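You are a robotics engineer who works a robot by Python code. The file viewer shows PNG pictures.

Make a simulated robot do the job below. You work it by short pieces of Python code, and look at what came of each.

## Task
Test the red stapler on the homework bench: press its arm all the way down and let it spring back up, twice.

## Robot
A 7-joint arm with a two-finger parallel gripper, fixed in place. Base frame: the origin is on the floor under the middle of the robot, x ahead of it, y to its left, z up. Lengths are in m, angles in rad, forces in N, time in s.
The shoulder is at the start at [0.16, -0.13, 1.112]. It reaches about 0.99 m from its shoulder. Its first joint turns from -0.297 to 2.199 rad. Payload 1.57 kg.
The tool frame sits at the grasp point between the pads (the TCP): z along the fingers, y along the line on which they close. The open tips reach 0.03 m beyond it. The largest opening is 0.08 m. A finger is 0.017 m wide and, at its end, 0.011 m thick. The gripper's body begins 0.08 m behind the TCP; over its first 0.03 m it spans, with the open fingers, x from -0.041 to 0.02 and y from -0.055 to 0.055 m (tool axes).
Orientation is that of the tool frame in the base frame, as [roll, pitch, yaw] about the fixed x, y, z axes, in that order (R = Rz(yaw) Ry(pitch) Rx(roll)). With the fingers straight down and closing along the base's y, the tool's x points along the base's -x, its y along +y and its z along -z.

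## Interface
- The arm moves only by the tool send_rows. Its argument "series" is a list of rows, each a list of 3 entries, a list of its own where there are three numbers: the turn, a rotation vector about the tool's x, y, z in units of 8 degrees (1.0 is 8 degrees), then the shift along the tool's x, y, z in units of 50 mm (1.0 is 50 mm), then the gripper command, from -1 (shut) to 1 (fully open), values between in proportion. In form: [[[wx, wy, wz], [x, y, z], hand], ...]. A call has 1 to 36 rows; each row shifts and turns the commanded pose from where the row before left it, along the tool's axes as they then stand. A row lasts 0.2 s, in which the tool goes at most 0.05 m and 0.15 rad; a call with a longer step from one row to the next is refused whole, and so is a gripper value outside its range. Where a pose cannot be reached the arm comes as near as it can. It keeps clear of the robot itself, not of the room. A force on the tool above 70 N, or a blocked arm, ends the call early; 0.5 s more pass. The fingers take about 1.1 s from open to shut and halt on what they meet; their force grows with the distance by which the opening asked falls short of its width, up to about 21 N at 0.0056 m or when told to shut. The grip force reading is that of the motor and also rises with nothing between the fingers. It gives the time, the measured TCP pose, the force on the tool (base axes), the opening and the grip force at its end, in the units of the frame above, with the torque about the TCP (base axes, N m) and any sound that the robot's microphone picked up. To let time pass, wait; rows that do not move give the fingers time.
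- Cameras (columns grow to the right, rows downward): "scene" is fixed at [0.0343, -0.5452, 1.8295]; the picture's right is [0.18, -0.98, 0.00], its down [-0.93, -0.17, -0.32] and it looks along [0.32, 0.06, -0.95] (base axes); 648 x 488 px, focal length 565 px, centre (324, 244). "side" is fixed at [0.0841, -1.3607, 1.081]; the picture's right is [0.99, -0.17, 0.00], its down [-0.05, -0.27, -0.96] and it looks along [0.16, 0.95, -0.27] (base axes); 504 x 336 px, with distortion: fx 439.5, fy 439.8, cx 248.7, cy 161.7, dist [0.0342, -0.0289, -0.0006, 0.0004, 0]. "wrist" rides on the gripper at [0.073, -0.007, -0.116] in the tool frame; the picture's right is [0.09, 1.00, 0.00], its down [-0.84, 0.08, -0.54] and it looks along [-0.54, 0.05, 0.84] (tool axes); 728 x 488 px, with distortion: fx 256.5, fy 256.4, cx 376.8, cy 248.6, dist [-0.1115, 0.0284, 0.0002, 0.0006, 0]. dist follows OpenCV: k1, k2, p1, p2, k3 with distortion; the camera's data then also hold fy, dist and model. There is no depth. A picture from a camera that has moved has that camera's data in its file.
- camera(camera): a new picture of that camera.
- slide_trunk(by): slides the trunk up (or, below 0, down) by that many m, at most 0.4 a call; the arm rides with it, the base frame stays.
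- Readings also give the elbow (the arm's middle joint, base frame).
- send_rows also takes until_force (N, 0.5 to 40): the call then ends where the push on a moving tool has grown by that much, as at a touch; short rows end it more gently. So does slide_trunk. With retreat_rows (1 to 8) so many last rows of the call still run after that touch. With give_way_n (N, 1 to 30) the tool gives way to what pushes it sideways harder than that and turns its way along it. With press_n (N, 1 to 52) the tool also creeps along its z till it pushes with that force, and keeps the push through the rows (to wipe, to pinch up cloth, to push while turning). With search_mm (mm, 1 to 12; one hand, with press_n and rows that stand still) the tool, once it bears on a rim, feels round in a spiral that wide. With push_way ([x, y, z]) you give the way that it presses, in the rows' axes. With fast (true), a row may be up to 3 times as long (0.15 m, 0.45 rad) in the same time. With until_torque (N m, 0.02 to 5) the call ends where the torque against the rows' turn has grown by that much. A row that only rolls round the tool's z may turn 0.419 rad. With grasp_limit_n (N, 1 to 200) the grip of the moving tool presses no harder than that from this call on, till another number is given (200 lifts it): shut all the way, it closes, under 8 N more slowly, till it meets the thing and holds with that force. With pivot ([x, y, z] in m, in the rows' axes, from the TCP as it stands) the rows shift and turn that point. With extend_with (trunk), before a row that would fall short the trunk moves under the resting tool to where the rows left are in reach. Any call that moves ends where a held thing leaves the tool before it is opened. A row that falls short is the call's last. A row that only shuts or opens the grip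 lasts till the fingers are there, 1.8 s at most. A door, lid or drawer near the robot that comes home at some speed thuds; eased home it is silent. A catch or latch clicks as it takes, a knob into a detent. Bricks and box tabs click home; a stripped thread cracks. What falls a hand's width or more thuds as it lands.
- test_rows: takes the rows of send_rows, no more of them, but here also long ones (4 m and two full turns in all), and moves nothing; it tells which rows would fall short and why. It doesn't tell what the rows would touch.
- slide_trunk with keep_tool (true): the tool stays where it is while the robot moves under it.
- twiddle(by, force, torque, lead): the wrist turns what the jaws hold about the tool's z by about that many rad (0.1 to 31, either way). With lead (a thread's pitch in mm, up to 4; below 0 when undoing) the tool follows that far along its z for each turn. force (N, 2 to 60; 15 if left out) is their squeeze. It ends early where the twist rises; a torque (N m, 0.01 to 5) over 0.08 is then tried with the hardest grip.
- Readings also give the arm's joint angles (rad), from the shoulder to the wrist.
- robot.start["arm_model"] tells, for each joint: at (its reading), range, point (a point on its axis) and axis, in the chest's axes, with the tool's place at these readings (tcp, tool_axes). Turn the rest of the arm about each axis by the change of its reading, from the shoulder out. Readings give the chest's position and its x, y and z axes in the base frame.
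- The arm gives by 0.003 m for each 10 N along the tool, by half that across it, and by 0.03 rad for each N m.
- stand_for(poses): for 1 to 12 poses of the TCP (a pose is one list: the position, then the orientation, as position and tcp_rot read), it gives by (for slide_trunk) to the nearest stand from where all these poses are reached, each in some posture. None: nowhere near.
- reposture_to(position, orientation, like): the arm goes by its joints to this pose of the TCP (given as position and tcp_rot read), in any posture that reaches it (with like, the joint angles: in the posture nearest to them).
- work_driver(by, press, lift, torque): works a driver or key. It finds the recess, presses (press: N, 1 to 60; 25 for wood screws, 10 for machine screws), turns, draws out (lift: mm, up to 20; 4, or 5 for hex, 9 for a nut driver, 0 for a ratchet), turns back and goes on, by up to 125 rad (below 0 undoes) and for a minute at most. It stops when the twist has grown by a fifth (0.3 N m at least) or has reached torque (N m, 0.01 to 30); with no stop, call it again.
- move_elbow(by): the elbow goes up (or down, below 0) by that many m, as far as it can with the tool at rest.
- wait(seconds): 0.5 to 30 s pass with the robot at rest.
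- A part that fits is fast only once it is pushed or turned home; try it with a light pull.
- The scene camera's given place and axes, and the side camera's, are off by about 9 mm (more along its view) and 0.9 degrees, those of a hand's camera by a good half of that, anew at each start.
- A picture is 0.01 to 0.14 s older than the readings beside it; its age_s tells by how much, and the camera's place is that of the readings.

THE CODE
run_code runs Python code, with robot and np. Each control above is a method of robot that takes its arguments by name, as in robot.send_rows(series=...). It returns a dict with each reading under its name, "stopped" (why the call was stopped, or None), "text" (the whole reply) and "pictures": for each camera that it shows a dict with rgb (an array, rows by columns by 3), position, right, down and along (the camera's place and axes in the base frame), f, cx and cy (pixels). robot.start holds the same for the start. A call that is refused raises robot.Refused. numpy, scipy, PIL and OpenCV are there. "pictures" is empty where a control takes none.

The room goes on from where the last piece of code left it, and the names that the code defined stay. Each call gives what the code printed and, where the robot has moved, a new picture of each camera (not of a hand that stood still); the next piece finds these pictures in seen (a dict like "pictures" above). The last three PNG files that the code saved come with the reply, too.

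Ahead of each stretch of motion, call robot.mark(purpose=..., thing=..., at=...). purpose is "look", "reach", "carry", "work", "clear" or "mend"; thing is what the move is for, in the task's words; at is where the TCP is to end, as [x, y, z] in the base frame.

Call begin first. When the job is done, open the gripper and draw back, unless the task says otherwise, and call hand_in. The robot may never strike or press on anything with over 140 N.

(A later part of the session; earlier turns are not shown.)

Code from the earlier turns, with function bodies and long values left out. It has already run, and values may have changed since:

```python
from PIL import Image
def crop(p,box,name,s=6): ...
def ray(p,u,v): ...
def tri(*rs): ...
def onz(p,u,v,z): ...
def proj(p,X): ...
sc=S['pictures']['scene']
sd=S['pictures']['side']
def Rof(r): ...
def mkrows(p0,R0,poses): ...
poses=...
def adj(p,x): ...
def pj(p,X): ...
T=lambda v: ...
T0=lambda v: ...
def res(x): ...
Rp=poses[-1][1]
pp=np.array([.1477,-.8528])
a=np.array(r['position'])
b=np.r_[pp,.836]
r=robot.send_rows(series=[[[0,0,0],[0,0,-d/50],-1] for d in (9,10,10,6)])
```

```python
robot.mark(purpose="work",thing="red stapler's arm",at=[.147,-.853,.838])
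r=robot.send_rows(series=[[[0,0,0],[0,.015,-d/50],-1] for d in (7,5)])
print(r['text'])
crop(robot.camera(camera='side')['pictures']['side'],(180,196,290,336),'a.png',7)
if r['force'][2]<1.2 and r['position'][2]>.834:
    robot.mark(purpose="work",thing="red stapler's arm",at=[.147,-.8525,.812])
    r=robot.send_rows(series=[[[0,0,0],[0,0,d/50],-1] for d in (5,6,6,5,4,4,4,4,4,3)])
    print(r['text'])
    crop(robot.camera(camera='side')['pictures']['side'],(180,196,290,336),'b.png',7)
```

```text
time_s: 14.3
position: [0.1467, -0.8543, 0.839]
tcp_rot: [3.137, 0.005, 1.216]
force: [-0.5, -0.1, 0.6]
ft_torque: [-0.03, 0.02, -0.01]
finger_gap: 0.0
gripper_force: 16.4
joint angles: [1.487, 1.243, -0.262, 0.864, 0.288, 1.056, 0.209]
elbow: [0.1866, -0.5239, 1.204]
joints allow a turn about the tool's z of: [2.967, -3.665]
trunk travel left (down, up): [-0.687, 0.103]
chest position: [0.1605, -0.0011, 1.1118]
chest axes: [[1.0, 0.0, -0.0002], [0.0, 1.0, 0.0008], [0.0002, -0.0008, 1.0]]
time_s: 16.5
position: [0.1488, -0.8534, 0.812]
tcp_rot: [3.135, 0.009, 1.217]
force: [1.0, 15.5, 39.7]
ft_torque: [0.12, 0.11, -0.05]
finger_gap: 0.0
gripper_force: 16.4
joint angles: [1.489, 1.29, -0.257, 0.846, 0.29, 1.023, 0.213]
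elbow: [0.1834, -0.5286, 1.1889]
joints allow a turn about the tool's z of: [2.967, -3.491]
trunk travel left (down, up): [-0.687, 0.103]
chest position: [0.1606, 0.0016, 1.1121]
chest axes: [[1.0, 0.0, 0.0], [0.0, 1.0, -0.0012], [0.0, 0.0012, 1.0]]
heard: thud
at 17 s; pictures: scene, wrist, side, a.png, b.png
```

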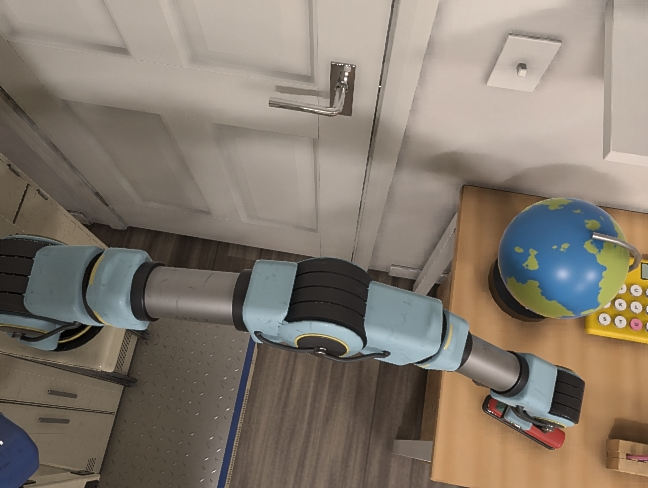

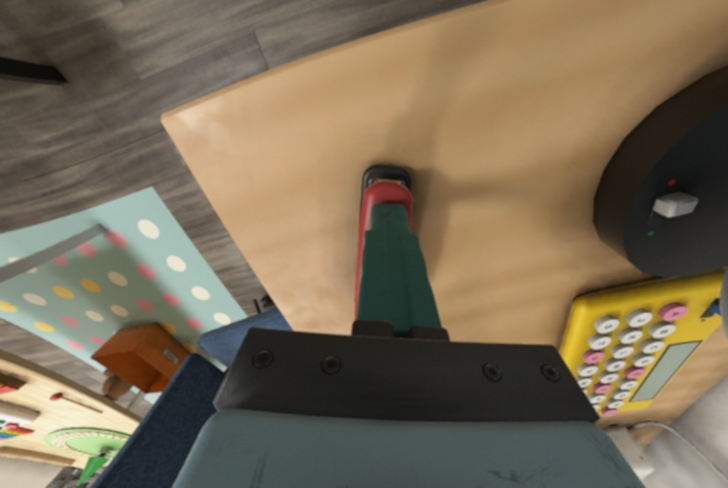

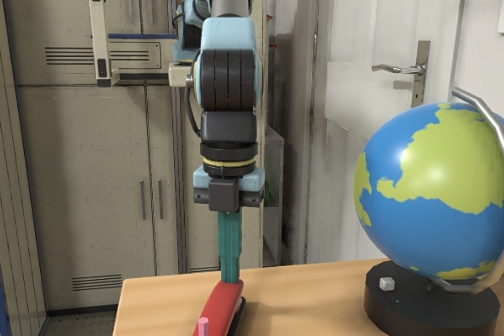

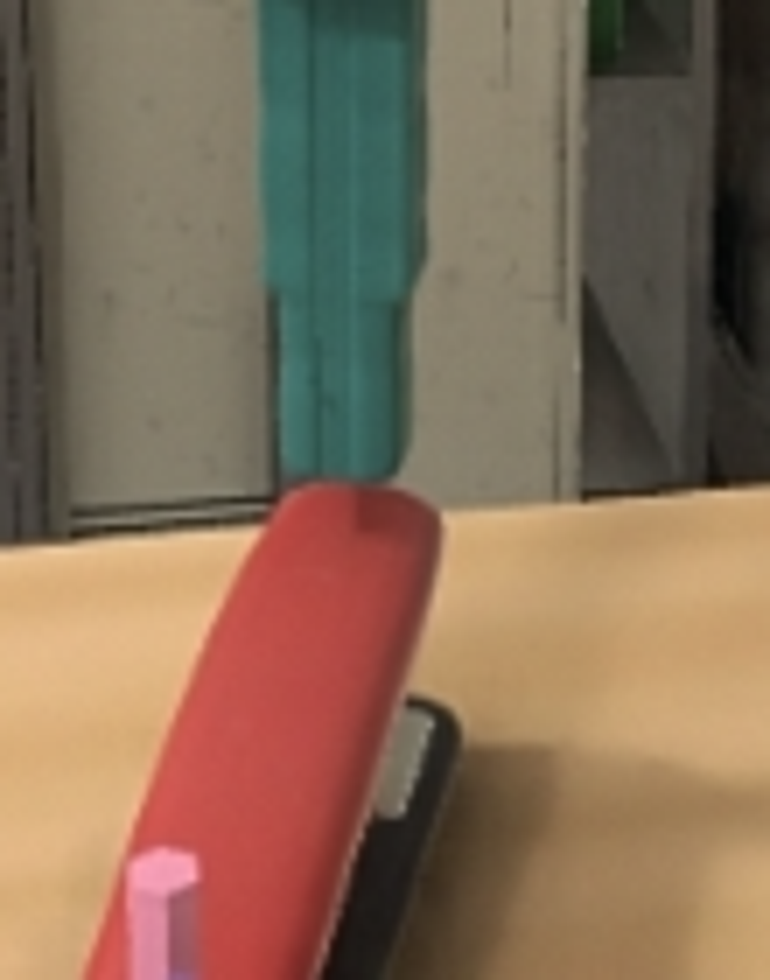

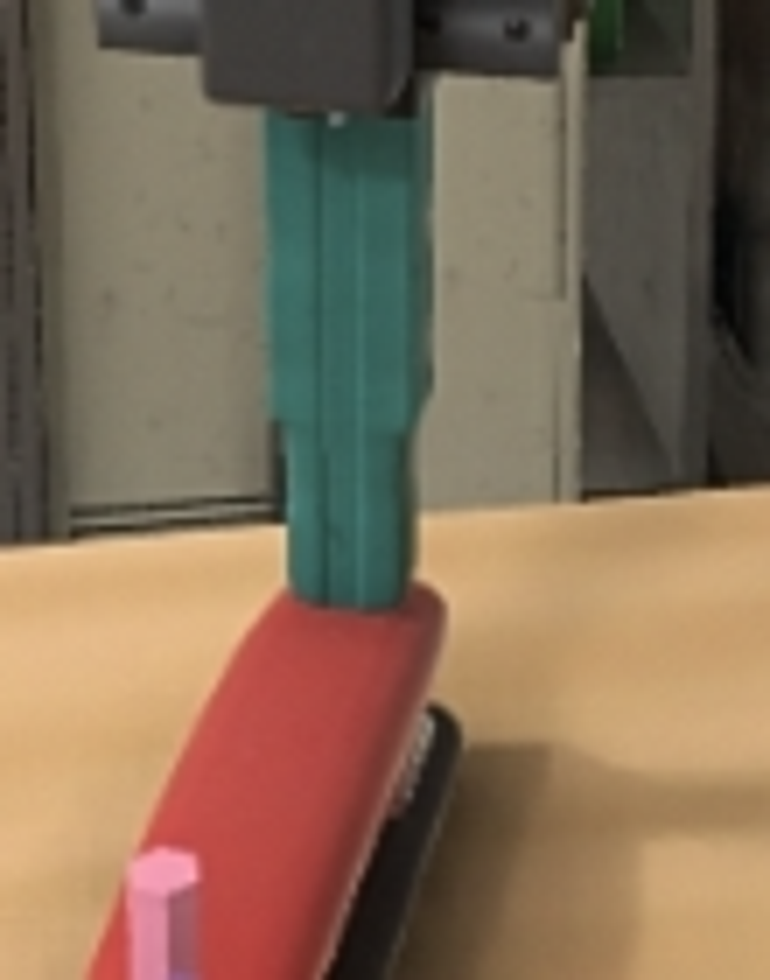

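```python
steps=[(0,11,-1),(0,13,-1),(0,14,-1),(0,18,-1),(6,26,-.7),(14,28,-.3),(22,24,.1),(24,16,.5),(16,8,.8),(8,3,1)]
rows=[[[0,0,0],[x/50,0,-z/50],h] for x,z,h in steps]
end=np.array([.148,-.854,.794])+Rp.apply([.09,0,-.161])
robot.mark(purpose="clear",thing="red stapler",at=end.tolist())
r=robot.send_rows(series=rows)
print(r['text'])
a=robot.camera(camera='side')['pictures']['side'];b=robot.camera(camera='scene')['pictures']['scene']
Image.fromarray(np.hstack([sd['rgb'][236:336,180:280],a['rgb'][236:336,180:280]])).resize((1200,600),Image.BICUBIC).save('a.png')
Image.fromarray(np.hstack([sc['rgb'][370:470,470:590],b['rgb'][370:470,470:590]])).resize((1200,500),Image.BICUBIC).save('b.png')
```

```text
time_s: 19.1
position: [0.1787, -0.7681, 0.9568]
tcp_rot: [-3.141, 0.002, 1.216]
force: [0.0, 0.2, 0.6]
ft_torque: [-0.02, 0.01, -0.03]
finger_gap: 0.0798
gripper_force: 0.1
joint angles: [1.374, 0.846, -0.283, 1.358, 0.255, 0.97, 0.216]
elbow: [0.2141, -0.4524, 1.3526]
joints allow a turn about the tool's z of: [3.142, -4.014]
trunk travel left (down, up): [-0.687, 0.103]
chest position: [0.1594, -0.0014, 1.1126]
chest axes: [[1.0, 0.0, -0.0002], [0.0, 1.0, 0.0006], [0.0002, -0.0006, 1.0]]
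at 19 s; pictures: scene, wrist, side, a.png, b.png
```

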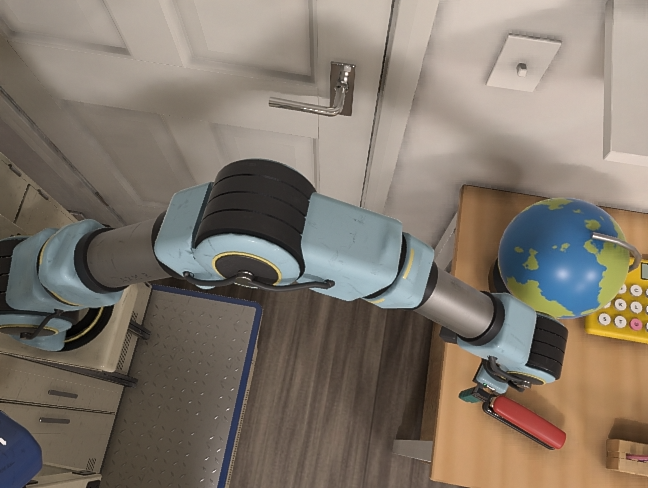

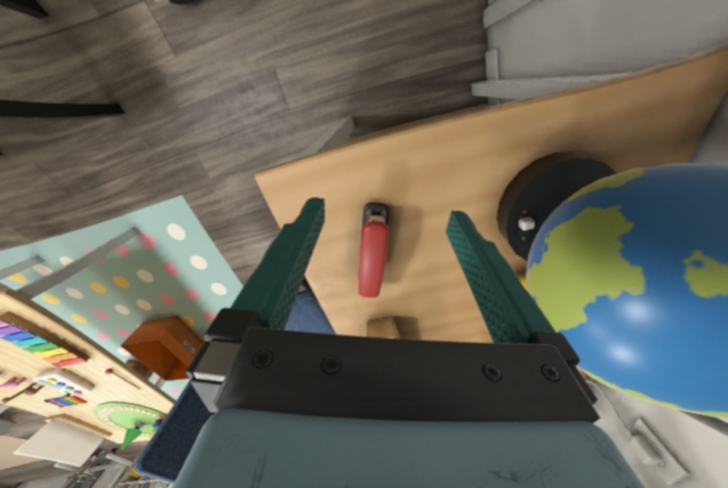

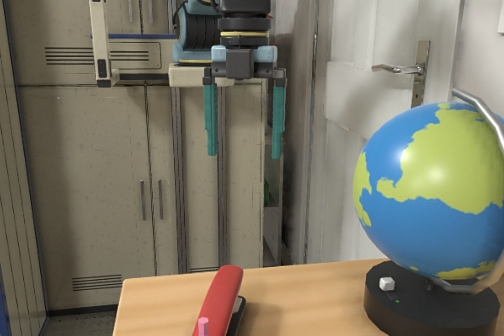

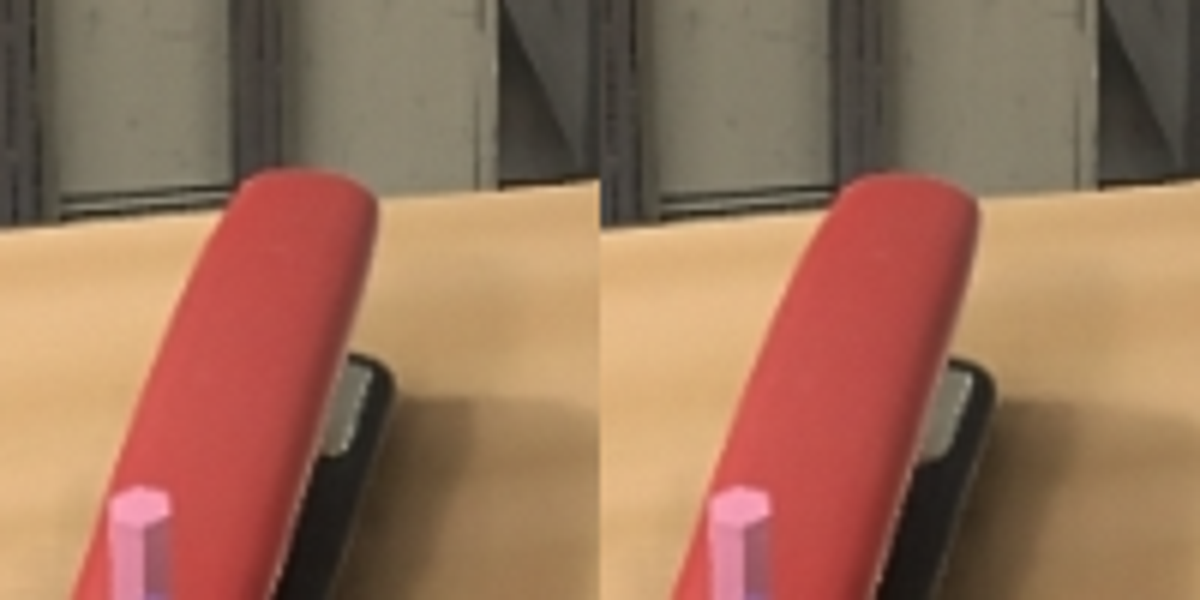

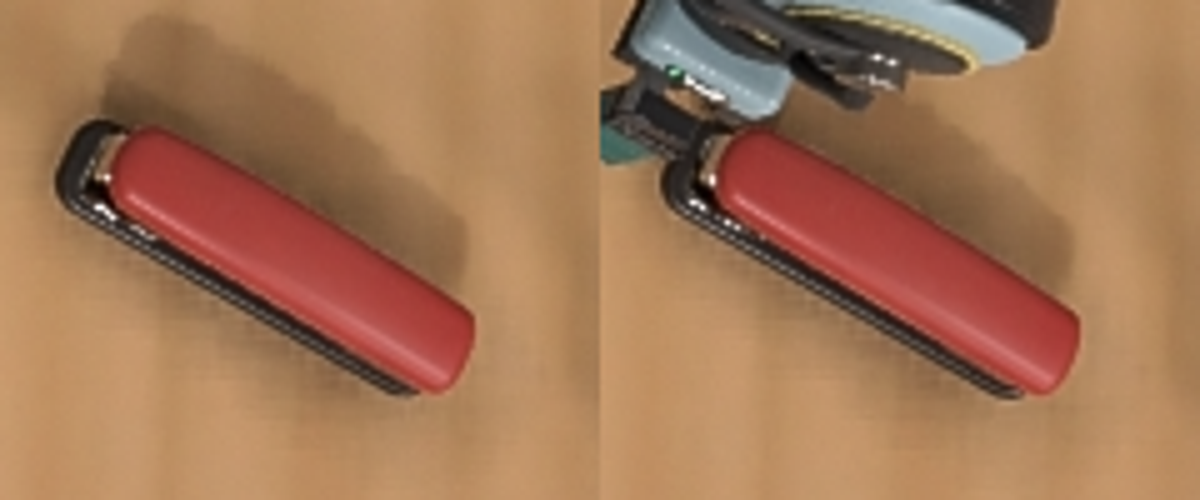

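Request:
hand_in()

```text
Handed in.
```

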